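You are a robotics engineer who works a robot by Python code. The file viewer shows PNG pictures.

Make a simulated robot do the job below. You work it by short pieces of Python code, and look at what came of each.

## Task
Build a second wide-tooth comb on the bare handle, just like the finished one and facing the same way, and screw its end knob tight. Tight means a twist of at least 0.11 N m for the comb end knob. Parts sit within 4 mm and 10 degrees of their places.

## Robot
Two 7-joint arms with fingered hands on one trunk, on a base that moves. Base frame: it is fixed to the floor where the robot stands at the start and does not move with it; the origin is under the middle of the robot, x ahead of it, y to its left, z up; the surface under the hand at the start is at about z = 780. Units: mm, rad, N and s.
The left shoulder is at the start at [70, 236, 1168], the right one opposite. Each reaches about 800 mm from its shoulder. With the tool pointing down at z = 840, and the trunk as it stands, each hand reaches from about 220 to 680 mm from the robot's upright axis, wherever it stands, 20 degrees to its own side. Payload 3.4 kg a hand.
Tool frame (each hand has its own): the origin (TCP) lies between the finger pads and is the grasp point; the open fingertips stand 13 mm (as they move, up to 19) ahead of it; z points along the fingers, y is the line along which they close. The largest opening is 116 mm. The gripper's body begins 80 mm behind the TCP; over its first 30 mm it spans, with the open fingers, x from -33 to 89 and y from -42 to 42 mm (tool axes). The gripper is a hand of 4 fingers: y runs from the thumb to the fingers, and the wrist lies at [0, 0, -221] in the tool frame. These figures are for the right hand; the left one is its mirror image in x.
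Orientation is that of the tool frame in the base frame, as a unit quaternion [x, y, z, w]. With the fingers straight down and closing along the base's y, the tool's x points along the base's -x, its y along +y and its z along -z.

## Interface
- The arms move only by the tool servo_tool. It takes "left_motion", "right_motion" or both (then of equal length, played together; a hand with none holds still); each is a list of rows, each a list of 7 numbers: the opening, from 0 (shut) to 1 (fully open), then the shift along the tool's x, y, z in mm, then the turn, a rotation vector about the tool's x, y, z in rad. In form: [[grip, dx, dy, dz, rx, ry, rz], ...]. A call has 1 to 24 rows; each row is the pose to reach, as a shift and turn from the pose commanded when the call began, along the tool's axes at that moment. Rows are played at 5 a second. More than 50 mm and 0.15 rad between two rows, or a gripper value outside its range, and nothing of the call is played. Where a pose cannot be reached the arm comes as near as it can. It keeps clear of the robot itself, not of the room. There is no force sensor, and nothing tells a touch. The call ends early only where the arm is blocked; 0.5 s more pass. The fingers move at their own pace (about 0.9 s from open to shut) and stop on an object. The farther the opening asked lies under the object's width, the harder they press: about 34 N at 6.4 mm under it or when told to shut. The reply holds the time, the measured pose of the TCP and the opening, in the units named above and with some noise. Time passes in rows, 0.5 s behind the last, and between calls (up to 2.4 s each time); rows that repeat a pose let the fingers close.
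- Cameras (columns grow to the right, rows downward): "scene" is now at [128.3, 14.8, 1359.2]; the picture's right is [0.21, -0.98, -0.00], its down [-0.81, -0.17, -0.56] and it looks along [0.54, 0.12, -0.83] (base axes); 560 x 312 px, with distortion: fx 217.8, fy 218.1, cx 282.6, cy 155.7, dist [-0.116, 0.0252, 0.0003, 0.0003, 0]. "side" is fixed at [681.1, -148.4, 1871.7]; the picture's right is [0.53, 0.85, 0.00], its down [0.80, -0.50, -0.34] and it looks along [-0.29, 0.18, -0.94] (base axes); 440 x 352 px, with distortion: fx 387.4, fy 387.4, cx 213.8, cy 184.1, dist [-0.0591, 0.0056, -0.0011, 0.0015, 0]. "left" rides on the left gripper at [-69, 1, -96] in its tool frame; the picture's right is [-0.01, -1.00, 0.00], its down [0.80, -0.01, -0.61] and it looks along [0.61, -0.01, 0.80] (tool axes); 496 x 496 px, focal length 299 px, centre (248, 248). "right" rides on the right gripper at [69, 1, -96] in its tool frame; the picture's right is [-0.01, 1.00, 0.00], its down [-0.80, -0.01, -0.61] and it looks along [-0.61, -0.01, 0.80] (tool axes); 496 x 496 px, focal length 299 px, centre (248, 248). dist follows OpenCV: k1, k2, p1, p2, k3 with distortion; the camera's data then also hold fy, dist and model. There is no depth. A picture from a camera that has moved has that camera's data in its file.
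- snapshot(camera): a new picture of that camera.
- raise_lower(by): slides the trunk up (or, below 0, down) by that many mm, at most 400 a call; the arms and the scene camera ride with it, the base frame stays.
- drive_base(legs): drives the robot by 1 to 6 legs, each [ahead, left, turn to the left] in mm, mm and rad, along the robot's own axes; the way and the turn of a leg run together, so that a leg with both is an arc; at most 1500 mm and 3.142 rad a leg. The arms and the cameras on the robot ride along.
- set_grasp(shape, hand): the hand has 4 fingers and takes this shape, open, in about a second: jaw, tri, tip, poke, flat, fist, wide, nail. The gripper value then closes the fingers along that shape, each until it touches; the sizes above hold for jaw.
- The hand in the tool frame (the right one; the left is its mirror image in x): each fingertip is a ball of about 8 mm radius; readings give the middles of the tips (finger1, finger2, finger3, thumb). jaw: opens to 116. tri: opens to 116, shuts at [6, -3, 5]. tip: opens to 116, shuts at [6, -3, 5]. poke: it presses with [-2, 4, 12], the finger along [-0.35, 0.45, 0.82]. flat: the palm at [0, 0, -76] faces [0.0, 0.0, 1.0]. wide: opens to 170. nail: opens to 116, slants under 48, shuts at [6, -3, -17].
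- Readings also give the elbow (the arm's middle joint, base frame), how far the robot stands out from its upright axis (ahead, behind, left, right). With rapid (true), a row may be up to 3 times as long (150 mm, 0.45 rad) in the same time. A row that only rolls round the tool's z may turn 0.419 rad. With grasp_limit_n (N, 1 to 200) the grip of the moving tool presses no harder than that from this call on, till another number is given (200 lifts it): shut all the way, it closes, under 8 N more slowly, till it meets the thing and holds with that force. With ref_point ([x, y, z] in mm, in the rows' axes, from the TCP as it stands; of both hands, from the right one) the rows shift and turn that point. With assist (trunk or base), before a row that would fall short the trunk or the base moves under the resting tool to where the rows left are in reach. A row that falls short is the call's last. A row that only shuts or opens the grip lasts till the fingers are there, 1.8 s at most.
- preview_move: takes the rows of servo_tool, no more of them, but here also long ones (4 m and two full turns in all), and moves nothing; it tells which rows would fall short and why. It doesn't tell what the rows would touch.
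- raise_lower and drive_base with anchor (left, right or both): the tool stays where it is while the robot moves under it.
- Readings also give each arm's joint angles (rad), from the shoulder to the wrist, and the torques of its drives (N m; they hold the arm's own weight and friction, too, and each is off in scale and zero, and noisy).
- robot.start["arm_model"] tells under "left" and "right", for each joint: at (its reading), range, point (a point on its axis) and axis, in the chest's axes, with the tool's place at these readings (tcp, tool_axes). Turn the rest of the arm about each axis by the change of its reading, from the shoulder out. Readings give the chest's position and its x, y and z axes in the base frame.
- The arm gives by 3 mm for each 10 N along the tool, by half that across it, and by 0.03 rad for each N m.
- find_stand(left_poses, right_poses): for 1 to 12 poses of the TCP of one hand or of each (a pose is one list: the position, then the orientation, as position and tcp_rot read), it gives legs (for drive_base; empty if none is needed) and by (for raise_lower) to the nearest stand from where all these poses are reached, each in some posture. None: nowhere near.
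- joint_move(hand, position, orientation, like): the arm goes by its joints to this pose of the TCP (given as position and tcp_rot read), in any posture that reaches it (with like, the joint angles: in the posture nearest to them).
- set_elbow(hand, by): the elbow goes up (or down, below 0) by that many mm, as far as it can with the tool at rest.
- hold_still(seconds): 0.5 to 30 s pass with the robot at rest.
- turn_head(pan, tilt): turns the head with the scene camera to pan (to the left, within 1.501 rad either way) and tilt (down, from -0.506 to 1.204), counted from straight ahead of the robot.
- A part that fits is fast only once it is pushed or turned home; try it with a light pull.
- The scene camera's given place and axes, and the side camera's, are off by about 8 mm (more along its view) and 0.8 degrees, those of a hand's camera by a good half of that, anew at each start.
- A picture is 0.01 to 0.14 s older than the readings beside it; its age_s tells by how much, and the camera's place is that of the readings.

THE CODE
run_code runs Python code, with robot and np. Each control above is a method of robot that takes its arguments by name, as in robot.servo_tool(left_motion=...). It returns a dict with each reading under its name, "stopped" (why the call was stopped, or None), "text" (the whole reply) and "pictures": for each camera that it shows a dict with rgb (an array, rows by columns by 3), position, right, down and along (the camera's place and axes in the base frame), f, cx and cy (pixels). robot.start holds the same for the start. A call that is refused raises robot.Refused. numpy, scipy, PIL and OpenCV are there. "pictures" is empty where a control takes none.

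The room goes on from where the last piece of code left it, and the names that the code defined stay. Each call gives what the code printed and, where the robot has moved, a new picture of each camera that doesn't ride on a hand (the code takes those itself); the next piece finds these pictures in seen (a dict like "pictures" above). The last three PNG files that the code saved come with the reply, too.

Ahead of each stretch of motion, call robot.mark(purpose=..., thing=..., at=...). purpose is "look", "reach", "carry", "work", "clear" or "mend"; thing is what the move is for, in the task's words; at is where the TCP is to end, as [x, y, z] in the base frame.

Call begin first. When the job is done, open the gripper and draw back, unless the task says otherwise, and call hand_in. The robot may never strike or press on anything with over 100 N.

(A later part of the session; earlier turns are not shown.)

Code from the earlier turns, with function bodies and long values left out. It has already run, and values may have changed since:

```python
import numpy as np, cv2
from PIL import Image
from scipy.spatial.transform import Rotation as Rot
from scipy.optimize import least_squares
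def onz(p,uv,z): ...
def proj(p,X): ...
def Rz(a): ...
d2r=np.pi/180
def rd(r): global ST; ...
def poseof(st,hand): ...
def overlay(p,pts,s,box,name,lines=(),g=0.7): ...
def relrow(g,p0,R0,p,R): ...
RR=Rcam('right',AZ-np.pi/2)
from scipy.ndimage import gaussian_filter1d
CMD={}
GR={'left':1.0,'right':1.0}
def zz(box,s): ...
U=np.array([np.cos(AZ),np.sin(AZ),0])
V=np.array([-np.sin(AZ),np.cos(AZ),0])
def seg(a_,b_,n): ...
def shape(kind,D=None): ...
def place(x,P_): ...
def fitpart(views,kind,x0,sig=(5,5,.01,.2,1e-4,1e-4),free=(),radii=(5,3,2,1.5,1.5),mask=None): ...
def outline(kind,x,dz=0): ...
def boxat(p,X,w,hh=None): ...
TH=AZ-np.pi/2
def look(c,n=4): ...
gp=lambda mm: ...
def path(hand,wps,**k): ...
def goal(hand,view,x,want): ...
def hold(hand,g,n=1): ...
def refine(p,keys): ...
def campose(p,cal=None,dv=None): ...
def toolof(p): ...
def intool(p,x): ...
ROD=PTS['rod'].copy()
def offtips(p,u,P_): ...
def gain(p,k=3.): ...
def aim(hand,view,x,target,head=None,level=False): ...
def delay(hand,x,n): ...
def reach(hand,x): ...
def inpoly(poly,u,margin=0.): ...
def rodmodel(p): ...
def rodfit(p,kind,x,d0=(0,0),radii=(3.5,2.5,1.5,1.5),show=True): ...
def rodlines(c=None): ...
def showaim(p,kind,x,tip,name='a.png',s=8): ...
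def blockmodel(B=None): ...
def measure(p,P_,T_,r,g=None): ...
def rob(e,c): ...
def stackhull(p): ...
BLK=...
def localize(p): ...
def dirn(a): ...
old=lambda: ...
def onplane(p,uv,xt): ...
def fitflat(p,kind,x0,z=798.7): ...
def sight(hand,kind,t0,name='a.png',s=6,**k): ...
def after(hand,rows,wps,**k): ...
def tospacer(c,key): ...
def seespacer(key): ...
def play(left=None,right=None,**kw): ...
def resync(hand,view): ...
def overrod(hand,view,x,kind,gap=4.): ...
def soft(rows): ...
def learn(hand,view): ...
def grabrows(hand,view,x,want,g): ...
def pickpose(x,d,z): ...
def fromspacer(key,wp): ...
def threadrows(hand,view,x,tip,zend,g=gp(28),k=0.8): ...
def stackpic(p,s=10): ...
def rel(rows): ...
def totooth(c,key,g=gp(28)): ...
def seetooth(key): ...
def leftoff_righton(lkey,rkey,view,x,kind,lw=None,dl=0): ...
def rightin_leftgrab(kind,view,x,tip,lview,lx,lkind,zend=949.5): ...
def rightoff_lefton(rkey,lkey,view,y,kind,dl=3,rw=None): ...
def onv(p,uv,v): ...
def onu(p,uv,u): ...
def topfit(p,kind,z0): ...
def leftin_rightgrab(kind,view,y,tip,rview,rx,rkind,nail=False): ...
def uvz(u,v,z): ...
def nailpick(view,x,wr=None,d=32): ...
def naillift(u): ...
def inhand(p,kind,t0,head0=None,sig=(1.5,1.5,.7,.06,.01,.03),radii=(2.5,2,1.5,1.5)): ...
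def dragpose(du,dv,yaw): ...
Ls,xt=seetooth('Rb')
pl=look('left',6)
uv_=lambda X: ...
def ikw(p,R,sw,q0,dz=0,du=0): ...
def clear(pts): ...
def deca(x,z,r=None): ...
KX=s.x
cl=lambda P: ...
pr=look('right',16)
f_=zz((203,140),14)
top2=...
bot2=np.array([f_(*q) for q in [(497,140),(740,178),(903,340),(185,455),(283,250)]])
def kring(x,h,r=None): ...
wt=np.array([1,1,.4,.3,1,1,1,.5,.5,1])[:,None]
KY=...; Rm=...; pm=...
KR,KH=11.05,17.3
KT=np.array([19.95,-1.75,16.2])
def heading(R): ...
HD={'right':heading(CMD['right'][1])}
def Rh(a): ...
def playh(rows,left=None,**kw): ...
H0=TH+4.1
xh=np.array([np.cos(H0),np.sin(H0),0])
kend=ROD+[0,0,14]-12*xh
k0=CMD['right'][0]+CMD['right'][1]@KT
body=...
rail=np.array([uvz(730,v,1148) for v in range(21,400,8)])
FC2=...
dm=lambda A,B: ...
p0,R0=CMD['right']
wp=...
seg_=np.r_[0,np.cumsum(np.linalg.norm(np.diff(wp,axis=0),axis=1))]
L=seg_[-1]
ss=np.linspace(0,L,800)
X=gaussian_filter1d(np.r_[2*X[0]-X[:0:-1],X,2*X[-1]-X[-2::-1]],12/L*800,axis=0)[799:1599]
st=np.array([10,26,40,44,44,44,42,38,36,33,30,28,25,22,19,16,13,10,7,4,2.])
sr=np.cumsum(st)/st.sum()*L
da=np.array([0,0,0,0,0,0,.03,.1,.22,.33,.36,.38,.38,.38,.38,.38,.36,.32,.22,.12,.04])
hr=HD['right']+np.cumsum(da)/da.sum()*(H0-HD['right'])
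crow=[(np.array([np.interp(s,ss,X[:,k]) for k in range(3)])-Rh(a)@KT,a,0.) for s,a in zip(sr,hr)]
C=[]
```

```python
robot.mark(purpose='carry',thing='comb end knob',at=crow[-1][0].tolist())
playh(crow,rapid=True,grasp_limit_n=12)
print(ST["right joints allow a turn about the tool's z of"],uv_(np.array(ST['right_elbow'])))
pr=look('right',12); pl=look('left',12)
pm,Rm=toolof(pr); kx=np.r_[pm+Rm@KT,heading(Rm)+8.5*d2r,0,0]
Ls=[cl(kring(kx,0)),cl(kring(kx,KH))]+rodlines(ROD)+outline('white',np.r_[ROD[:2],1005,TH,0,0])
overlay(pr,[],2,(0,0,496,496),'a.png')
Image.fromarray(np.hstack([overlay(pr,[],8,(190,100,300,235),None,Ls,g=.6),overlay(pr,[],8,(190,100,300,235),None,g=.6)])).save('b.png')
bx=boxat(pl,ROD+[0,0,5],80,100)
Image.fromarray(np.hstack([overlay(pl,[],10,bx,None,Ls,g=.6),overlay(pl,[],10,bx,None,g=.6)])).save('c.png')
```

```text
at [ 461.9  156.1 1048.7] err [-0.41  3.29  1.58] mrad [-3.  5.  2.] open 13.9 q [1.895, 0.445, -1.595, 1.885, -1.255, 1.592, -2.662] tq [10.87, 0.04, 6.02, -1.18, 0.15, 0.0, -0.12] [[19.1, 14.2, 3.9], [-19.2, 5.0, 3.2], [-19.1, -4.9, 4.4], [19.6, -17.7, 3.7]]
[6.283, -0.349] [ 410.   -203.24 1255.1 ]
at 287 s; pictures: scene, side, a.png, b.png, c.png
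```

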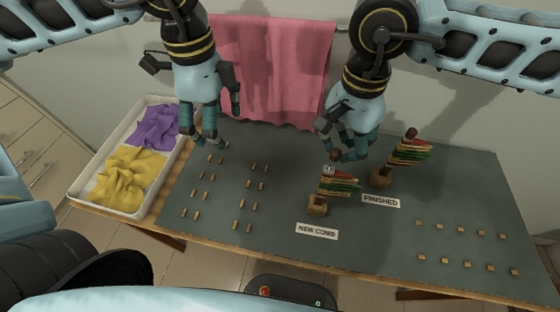

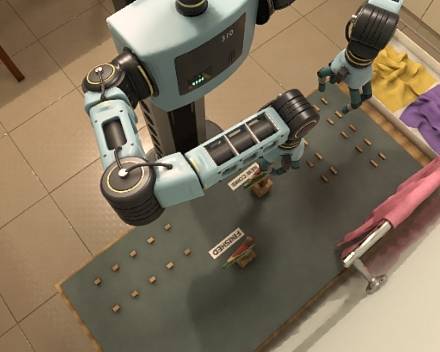

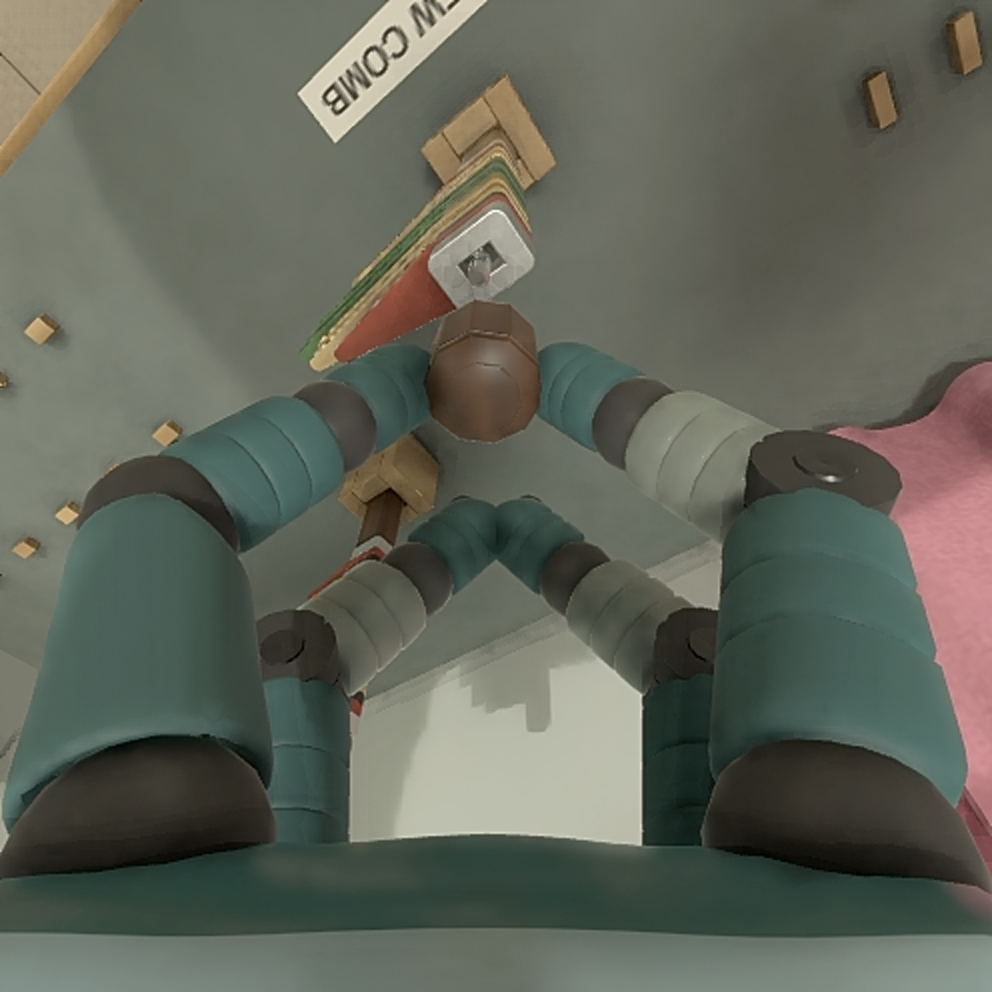

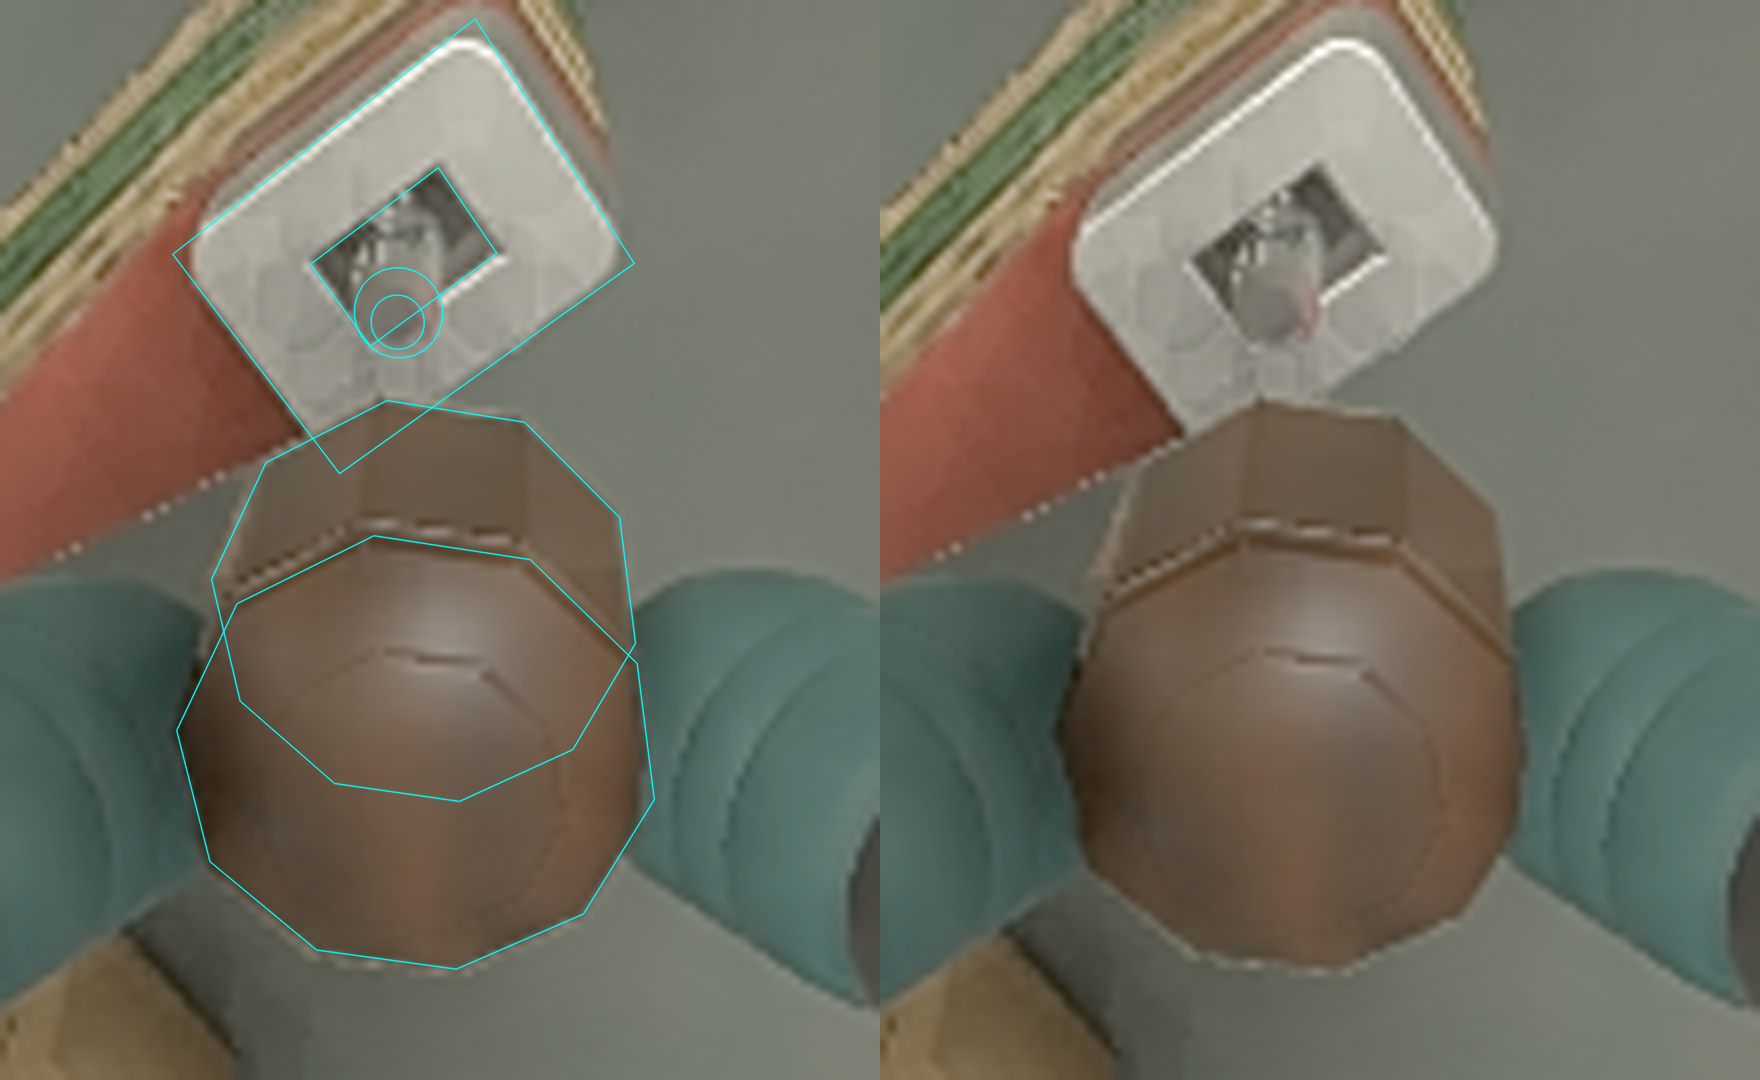

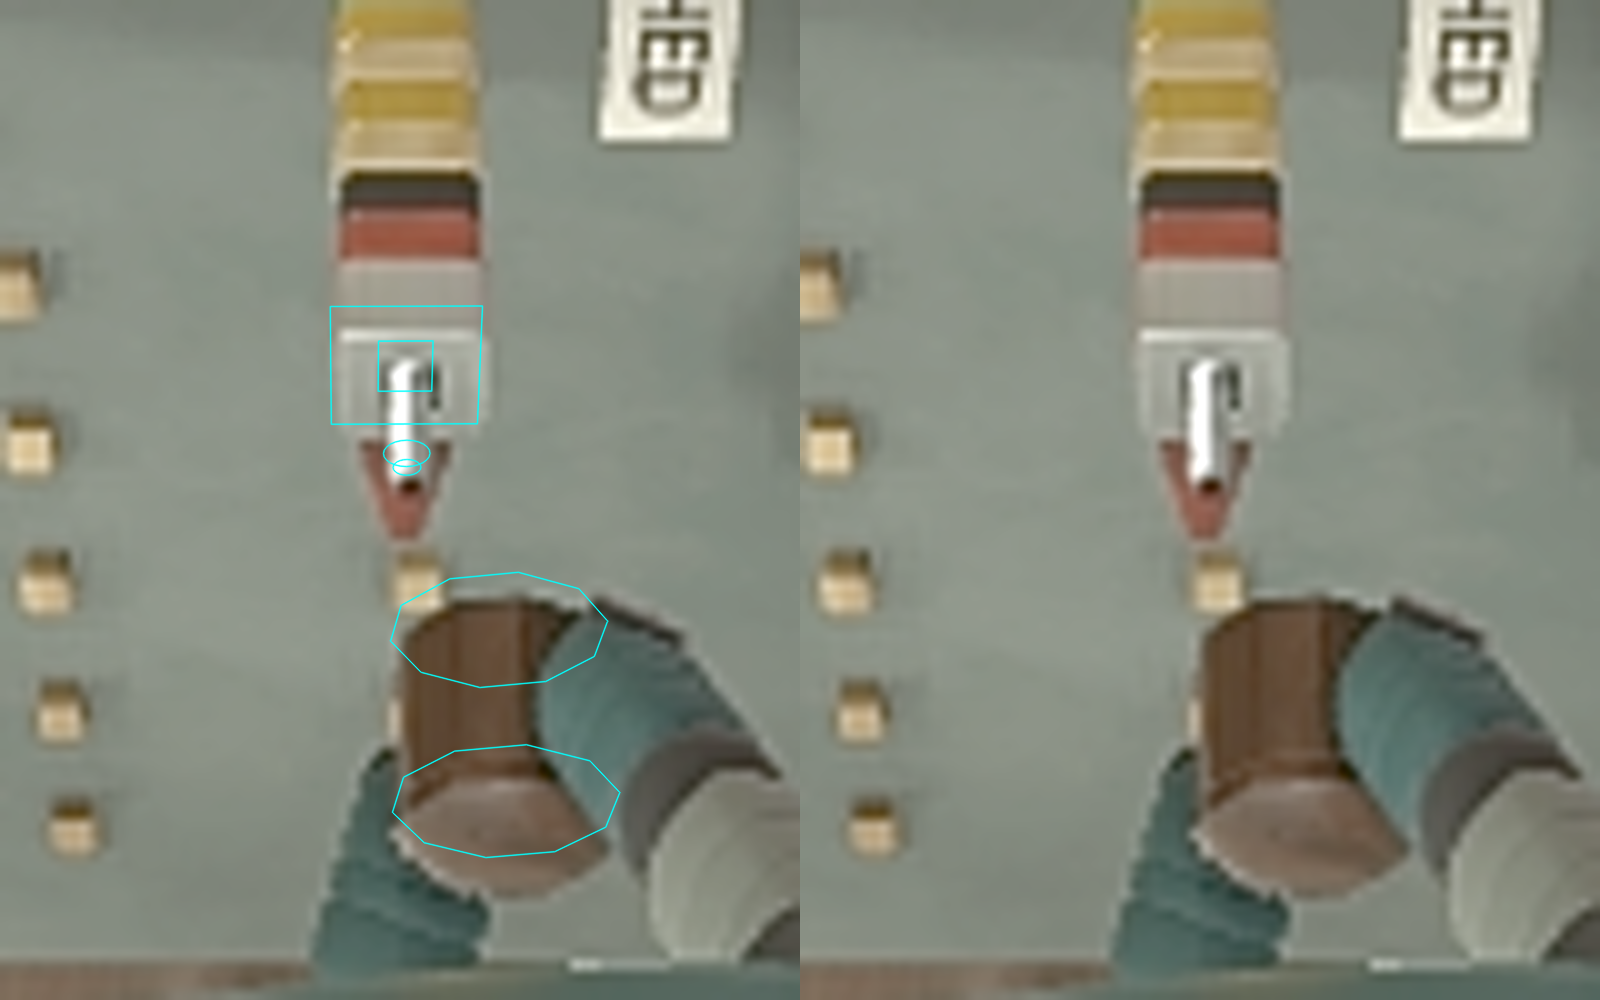

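```python
KT=np.array([19.95,-1.9,16.2])
def whitefit(p,z=1005.):
    x,i=fitpart([gain(p,1.5)],'white',[*ROD[:2],z,TH],sig=(2,2,.05,.05,.002,.002),mask=lambda p,u,P_:1.*~inpoly(knobhull(p),u,-2)); return x,i
def knobhull(p):
    pm,Rm=toolof(p); kx=np.r_[pm+Rm@KT,heading(Rm)+8.5*d2r,0,0]
    return cv2.convexHull(proj(p,np.r_[kring(kx,0),kring(kx,KH)]).astype(np.float32)).reshape(-1,2)
w0,i=whitefit(pr); print('white',w0[:3]-ROD,np.degrees(w0[3]),i)
pm,Rm=toolof(pr); kb=pm+Rm@KT; print('knob',kb)
tipw=onz(pr,zz((190,100),8)(395,322),ROD[2]); print('tip',tipw-ROD)
d=np.r_[tipw[:2],ROD[2]+2.5]-kb; c=CMD['right'][0]; a=HD['right']
rows=[(c+d*[.35,.35,.15],a,0.),(c+d*[.8,.8,.45],a,0.),(c+d*[1,1,.8],a,0.),(c+d,a,0.)]
robot.mark(purpose='carry',thing='comb end knob',at=(pm+d).tolist())
playh(rows)
def both(tag=''):
    global pr,pl
    pr=look('right',10); pl=look('left',10)
    pm,Rm=toolof(pr); kx=np.r_[pm+Rm@KT,heading(Rm)+8.5*d2r,0,0]; print('knob bottom - tip (u,v,z)',uv_(kx[:3]-tipw))
    Ls=[cl(kring(kx,0)),cl(kring(kx,KH))]+outline('white',w0)
    Image.fromarray(np.hstack([overlay(pr,[],8,(190,110,300,235),None,Ls,g=.6),overlay(pr,[],8,(190,110,300,235),None,g=.6)])).save('b.png')
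    overlay(pl,[],14,(bx[0],bx[1]+15,bx[2],bx[3]-5),'c.png',g=.6)
both()
w1,i=whitefit(pr); print('white',w1[:3]-w0[:3],i)
```

```text
white [ -0.19   0.11 -11.91] -82.69176857348234 {'D': {}, 'inl': 0.86, 'med': 0.15}
knob [ 442.72  162.82 1032.39]
tip [-0.05 -0.11  0.  ]
at [ 452.   157.4 1035.4] err [-0.77  1.36  1.26] mrad [-3.  5.  2.] open 13.9 q [1.878, 0.442, -1.609, 1.922, -1.276, 1.564, -2.625] tq [10.81, 0.75, 5.71, -0.83, 0.05, -0.04, -0.08] [[19.1, 14.2, 3.9], [-19.2, 5.0, 3.2], [-19.1, -4.9, 4.4], [19.6, -17.7, 3.7]]
knob bottom - tip (u,v,z) [ 0.24 -0.8   2.28]
white [ 0.23  0.07 -0.  ] {'D': {}, 'inl': 0.3, 'med': 0.11}
at 288 s; pictures: scene, side, b.png, c.png
```

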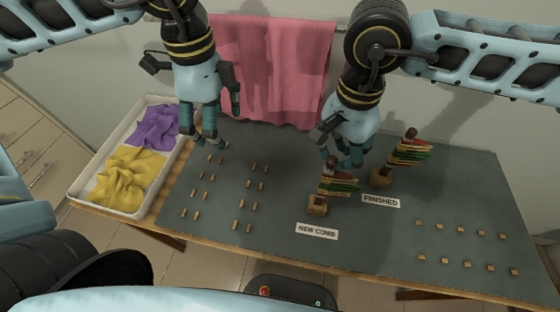

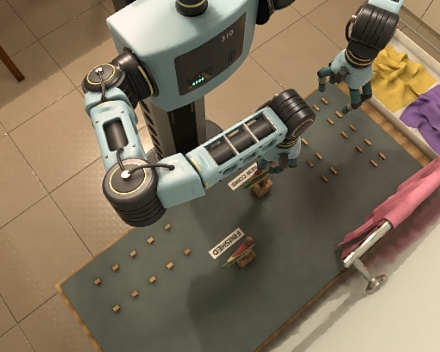

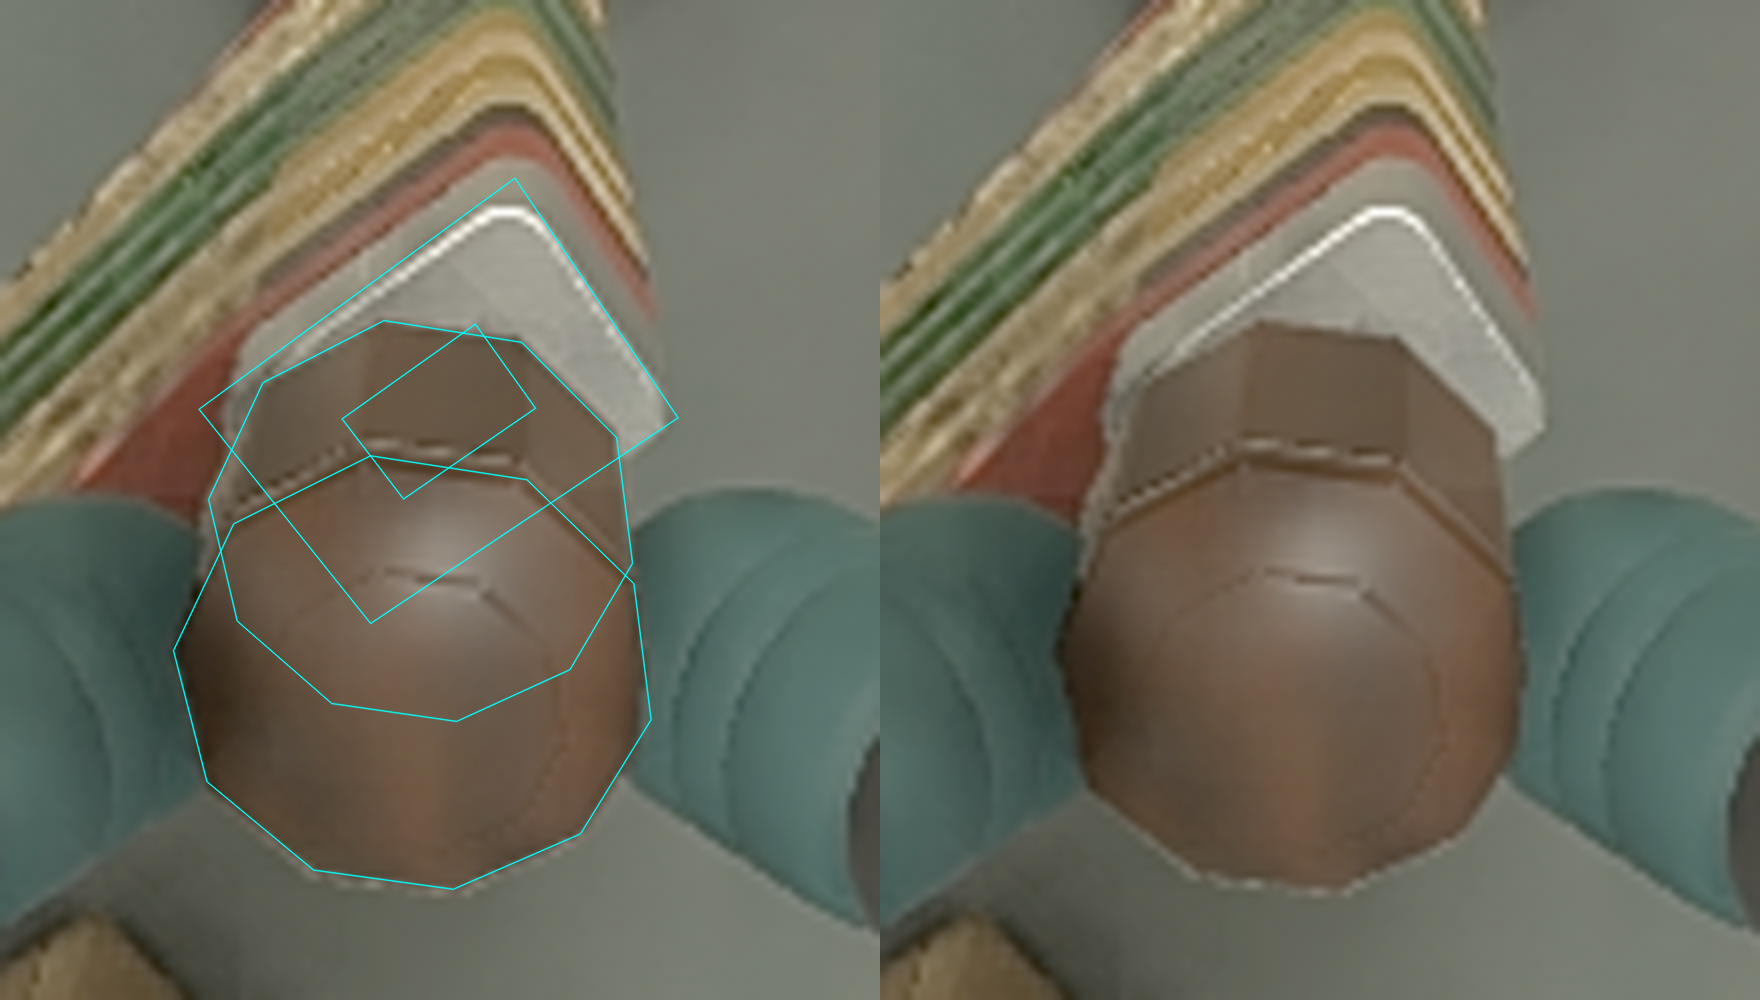

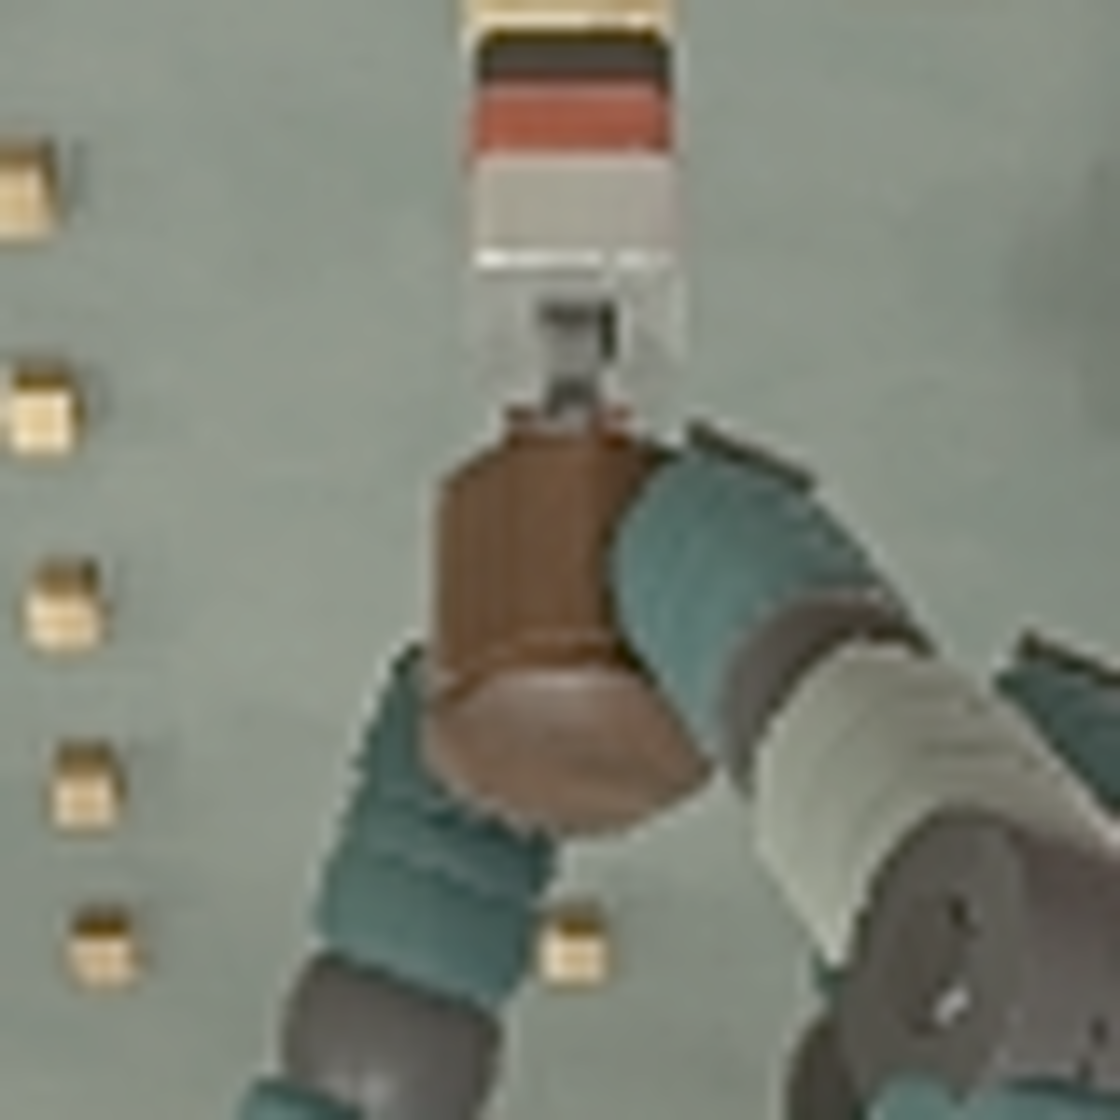

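```python
c=CMD['right'][0]+0.5*V; a=HD['right']; z0=toolof(pr)[0][2]
rows=[(c-[0,0,z],a,0.) for z in (1.2,2.8,4.5,6.0)]
robot.mark(purpose='carry',thing='comb end knob',at=(toolof(pr)[0]-[0,0,6]).tolist())
playh(rows); both(); print('went down',z0-toolof(pr)[0][2])
```

```text
at [ 451.6  159.1 1030.6] err [-1.1   2.56  2.46] mrad [-3.  5.  2.] open 13.9 q [1.869, 0.44, -1.616, 1.927, -1.286, 1.555, -2.62] tq [10.81, 0.39, 5.76, -0.81, 0.09, -0.02, -0.06] [[19.1, 14.2, 3.9], [-19.2, 5.0, 3.2], [-19.1, -4.9, 4.4], [19.6, -17.7, 3.7]]
knob bottom - tip (u,v,z) [ 0.    0.38 -3.44]
went down 5.7309202282990555
at 290 s; pictures: scene, side, b.png, c.png
```

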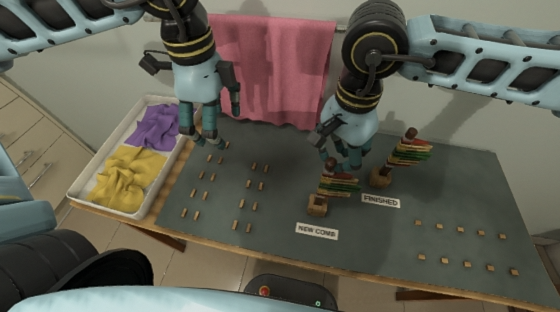

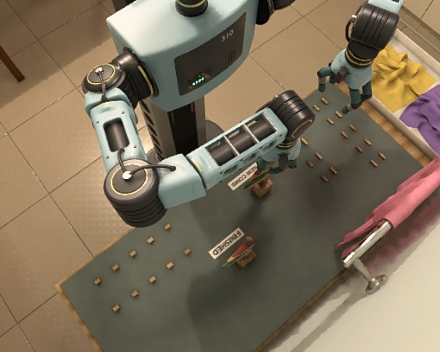

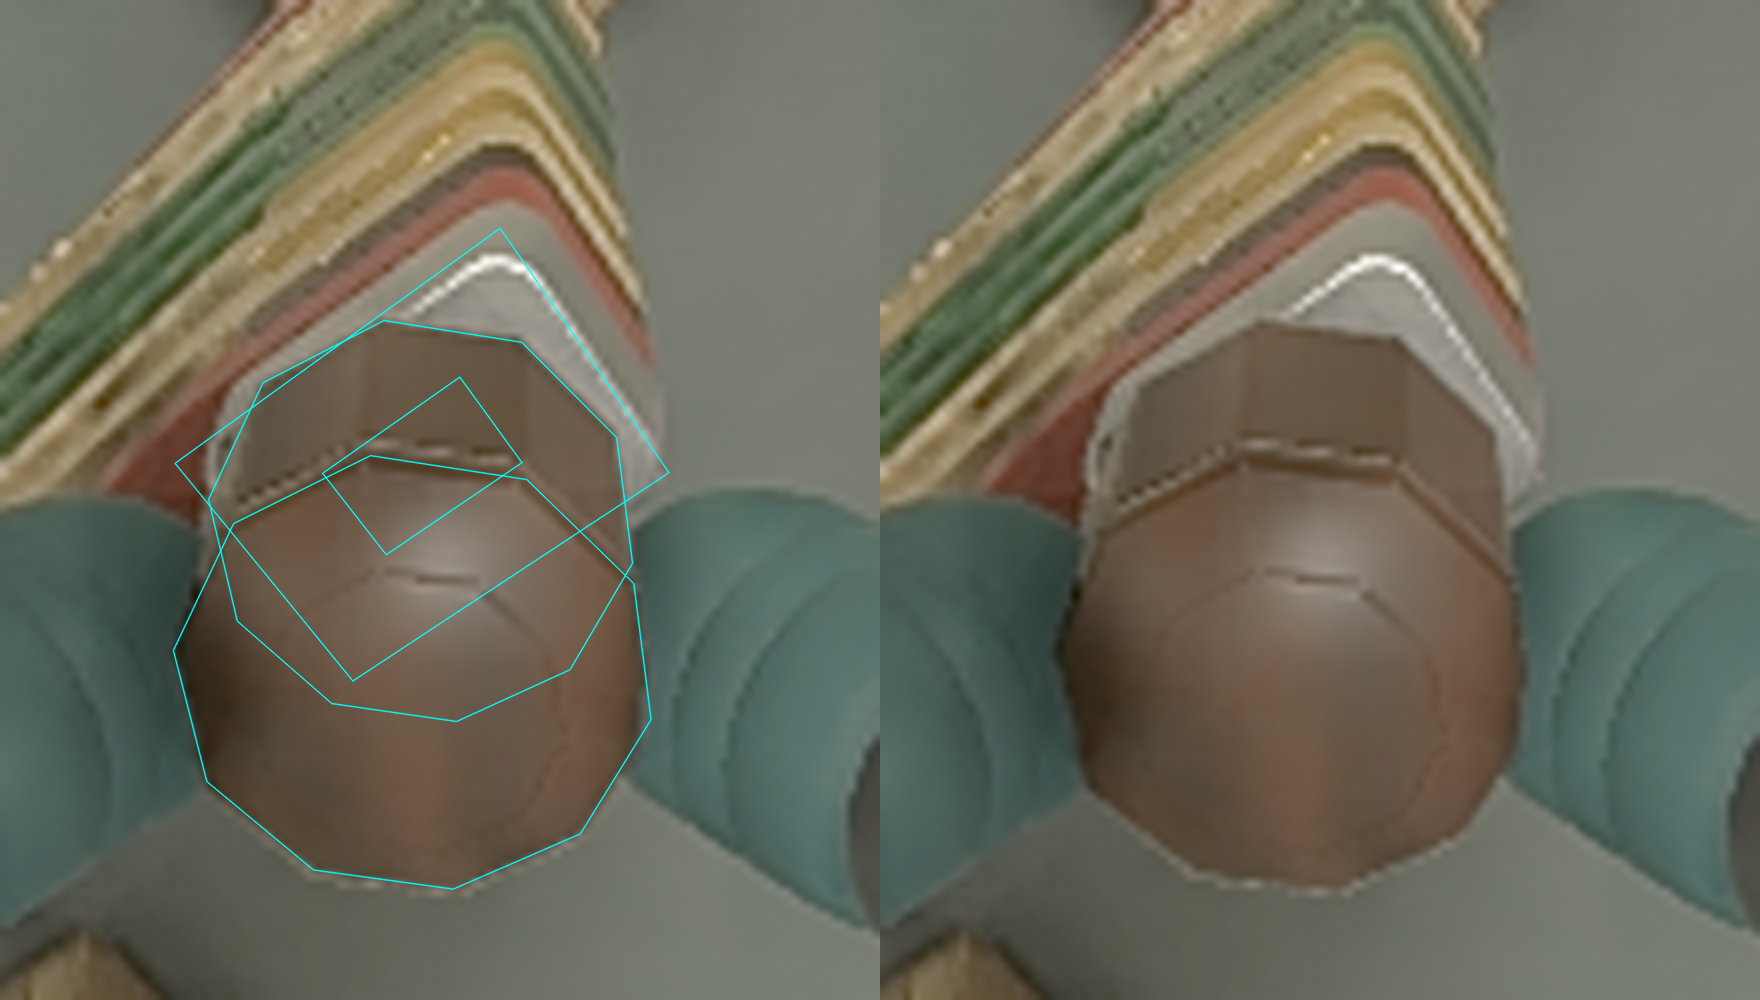

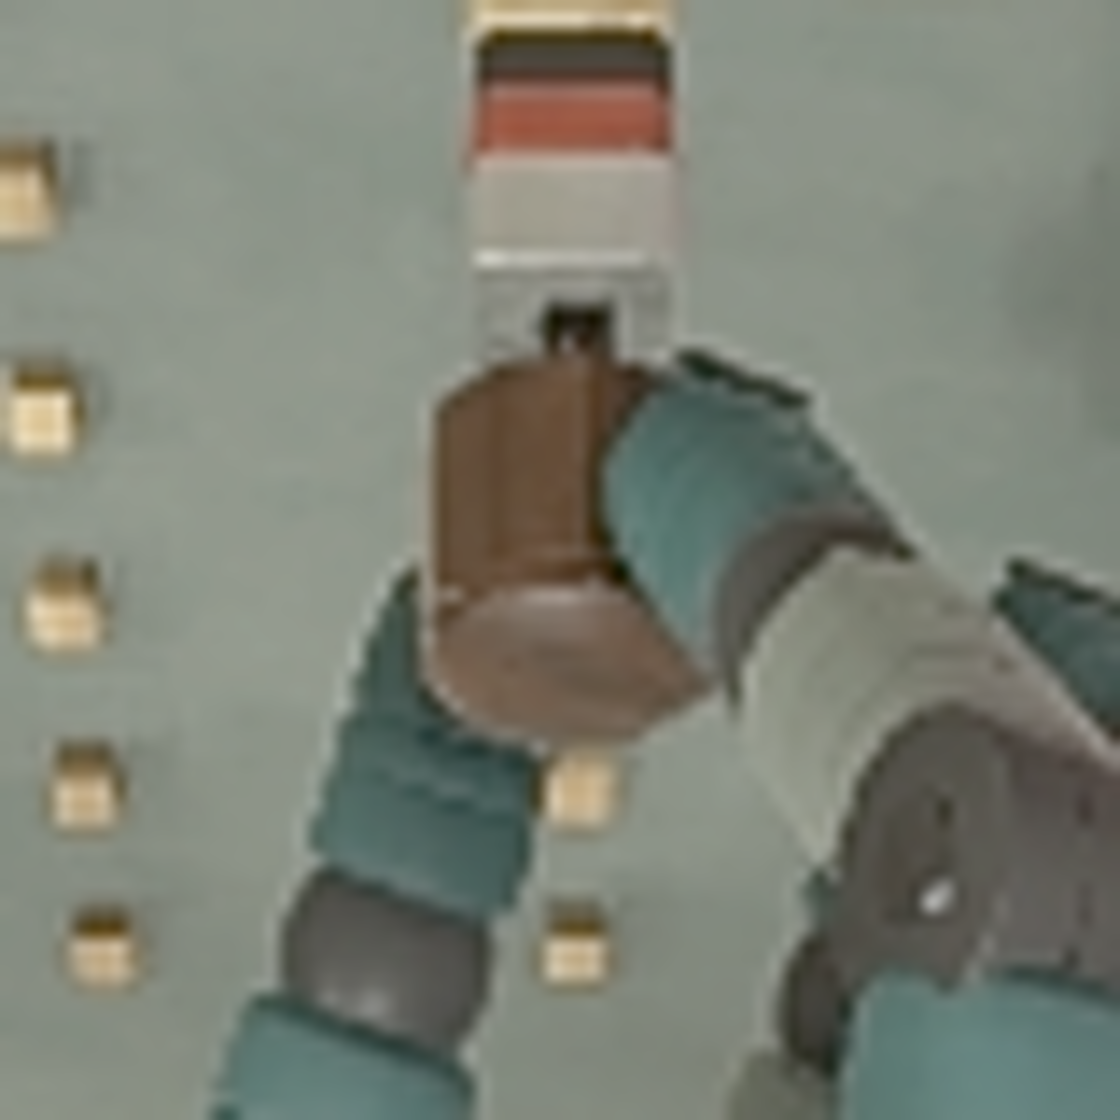

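```python
def tq(n=8):
    T=[];Q=[]
    for _ in range(n):
        r=robot.snapshot(camera='right')
        if 'right_joint torques' not in r: return None
        T.append(r['right_joint torques']); Q.append(r['right_joint angles'])
    return np.mean(T,0),np.std(T,0),np.mean(Q,0)
T0=tq(); print(T0)
c=CMD['right'][0]; a=HD['right']; z0=toolof(pr)[0][2]
rows=[(c-[0,0,z],a,0.) for z in (1.3,2.8,4.2)]
robot.mark(purpose='carry',thing='comb end knob',at=(toolof(pr)[0]-[0,0,4]).tolist())
playh(rows); both(); print('went down',z0-toolof(pr)[0][2]); print(tq())
```

```text
None
at [ 451.5  158.  1025.3] err [-1.2   1.46  1.36] mrad [-3.  5.  2.] open 13.9 q [1.862, 0.442, -1.623, 1.93, -1.297, 1.548, -2.621] tq [11.27, 0.89, 6.03, -0.93, 0.13, 0.06, -0.1] [[19.1, 14.2, 3.9], [-19.2, 5.0, 3.2], [-19.1, -4.9, 4.4], [19.6, -17.7, 3.7]]
knob bottom - tip (u,v,z) [-0.51 -0.05 -7.48]
went down 4.0402370694564524
None
at 291 s; pictures: scene, side, b.png, c.png
```

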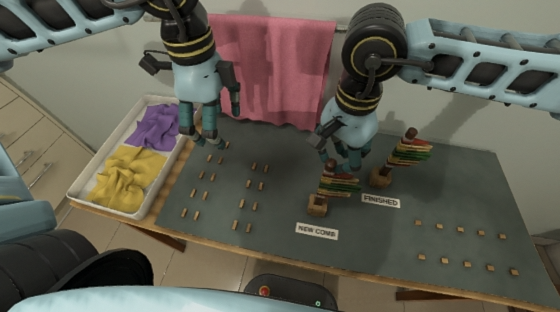

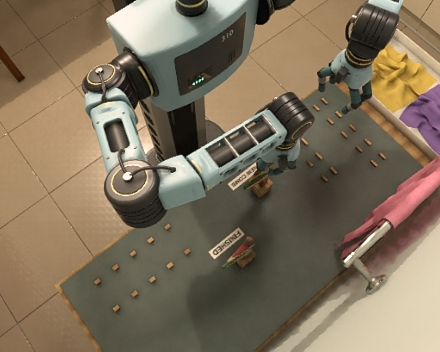

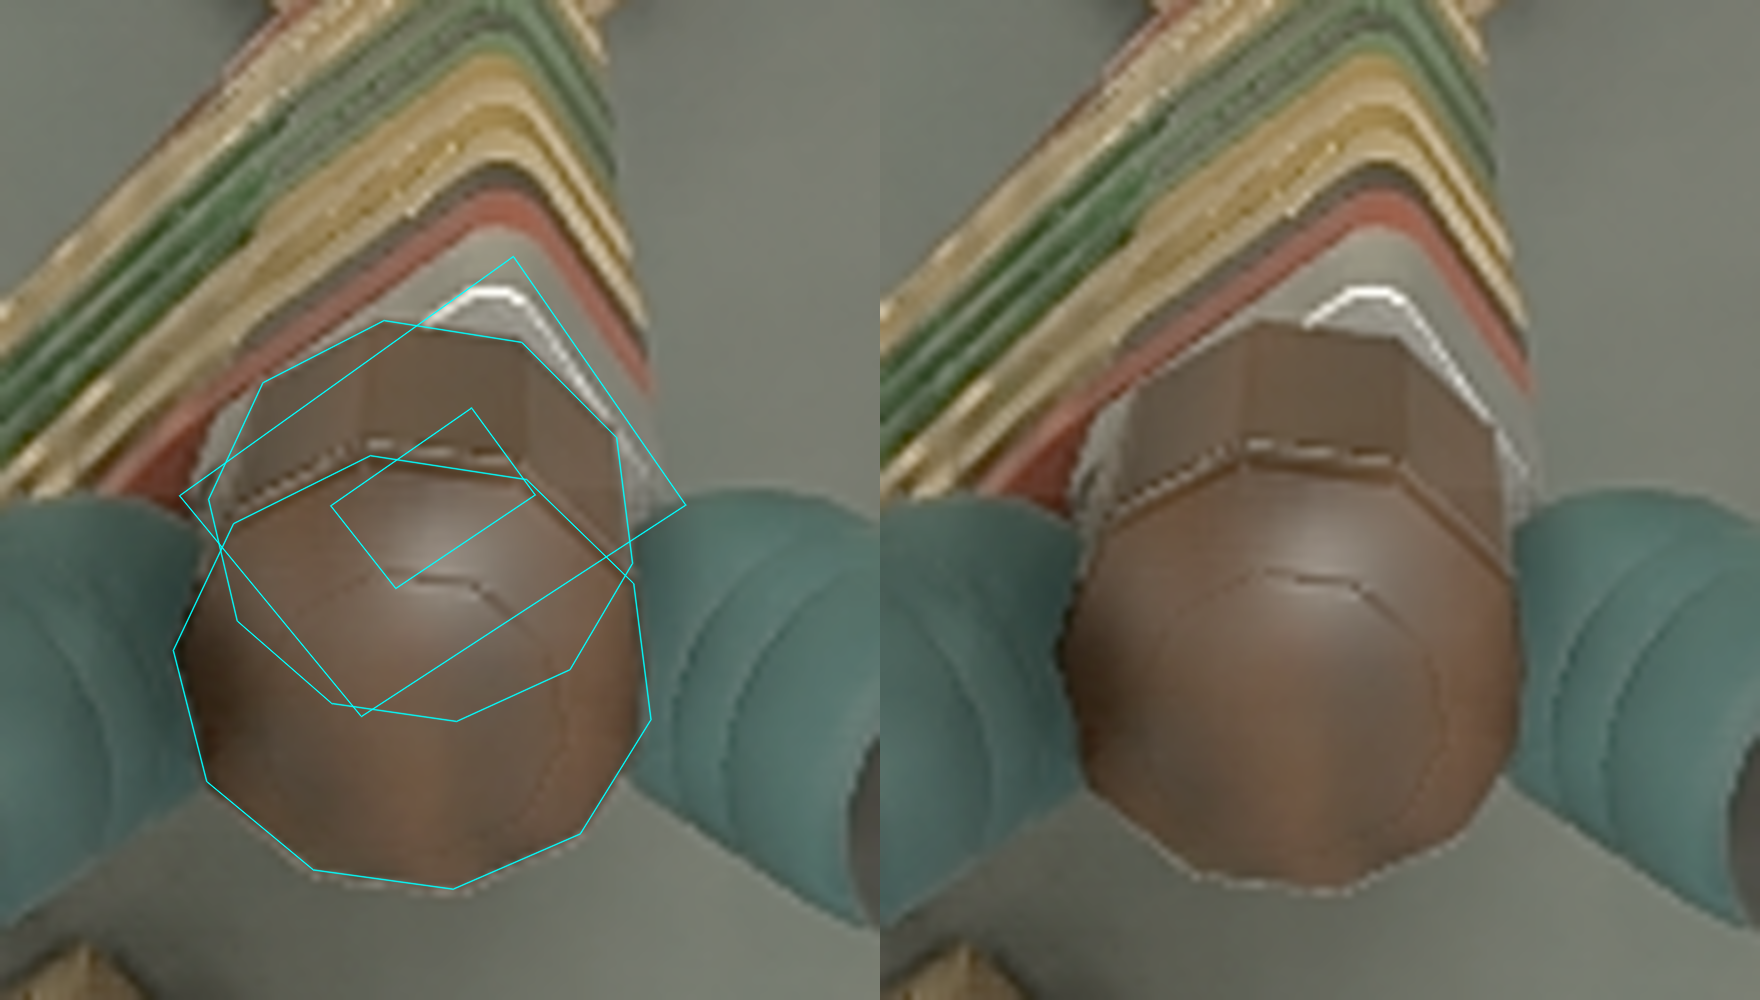

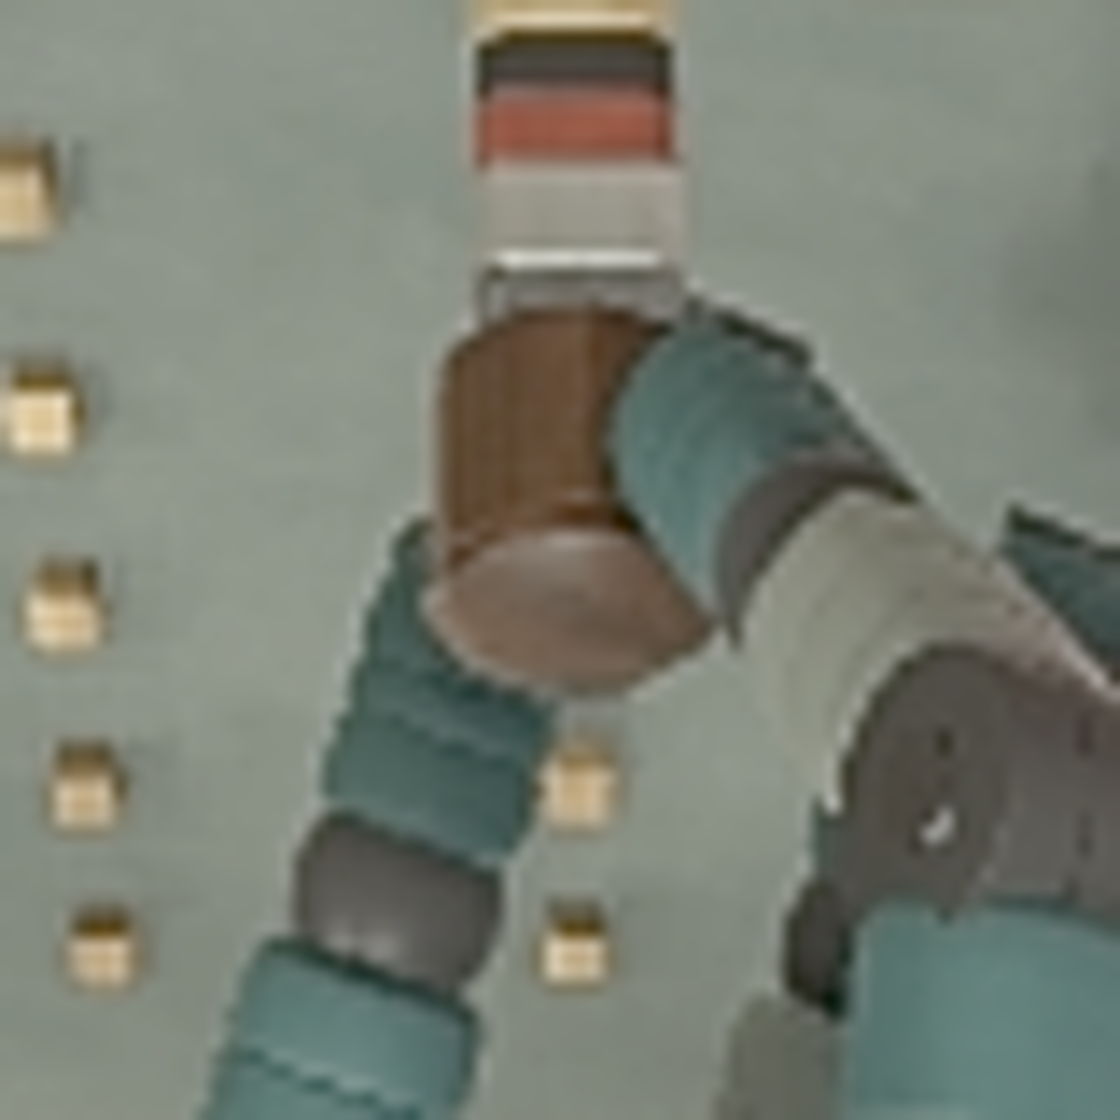

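```python
def kaxis(): return CMD['right'][0]+CMD['right'][1]@KT
def turnrows(da,dz,g=0.,kc=None):
    "da: clockwise steps, dz: heights below the present one"
    kc=kaxis() if kc is None else kc; A=HD['right']-np.cumsum(da)
    return [(kc-[0,0,z]-Rh(a)@KT,a,g) for a,z in zip(A,dz)]
da=[.03,.1,.2,.25,.25,.25,.25,.25,.25,.25,.25,.2,.1]
dz=np.r_[1.2,2.2,2.8,np.linspace(3.0,3.6,10)]
rows=turnrows(da,dz); z0=toolof(pr)[0][2]
robot.mark(purpose='work',thing='comb end knob',at=rows[-1][0].tolist())
playh(rows,rapid=True,grasp_limit_n=12); both(); print('went down',z0-toolof(pr)[0][2])
overlay(pr,[],2,(0,0,496,496),'a.png',[np.array([BLK[:3]+su*BLK[3]*U+sv*BLK[4]*V for su,sv in((1,1),(1,-1),(-1,-1),(-1,1),(1,1))])])
```

```text
at [ 413.1  164.4 1022.5] err [-1.18  2.67  2.16] mrad [ 4. -6.  3.] open 13.1 q [2.119, 0.389, -1.822, 2.044, -1.133, 1.325, 0.066] tq [8.84, -0.07, 3.24, -1.01, 0.12, 0.03, -0.05] [[19.1, 14.2, 3.9], [-19.2, 5.0, 3.2], [-19.1, -4.9, 4.4], [17.9, -15.0, 3.8]]
knob bottom - tip (u,v,z) [  0.4    0.52 -10.12]
went down 2.6945714437961215
at 294 s; pictures: scene, side, b.png, c.png, a.png
```

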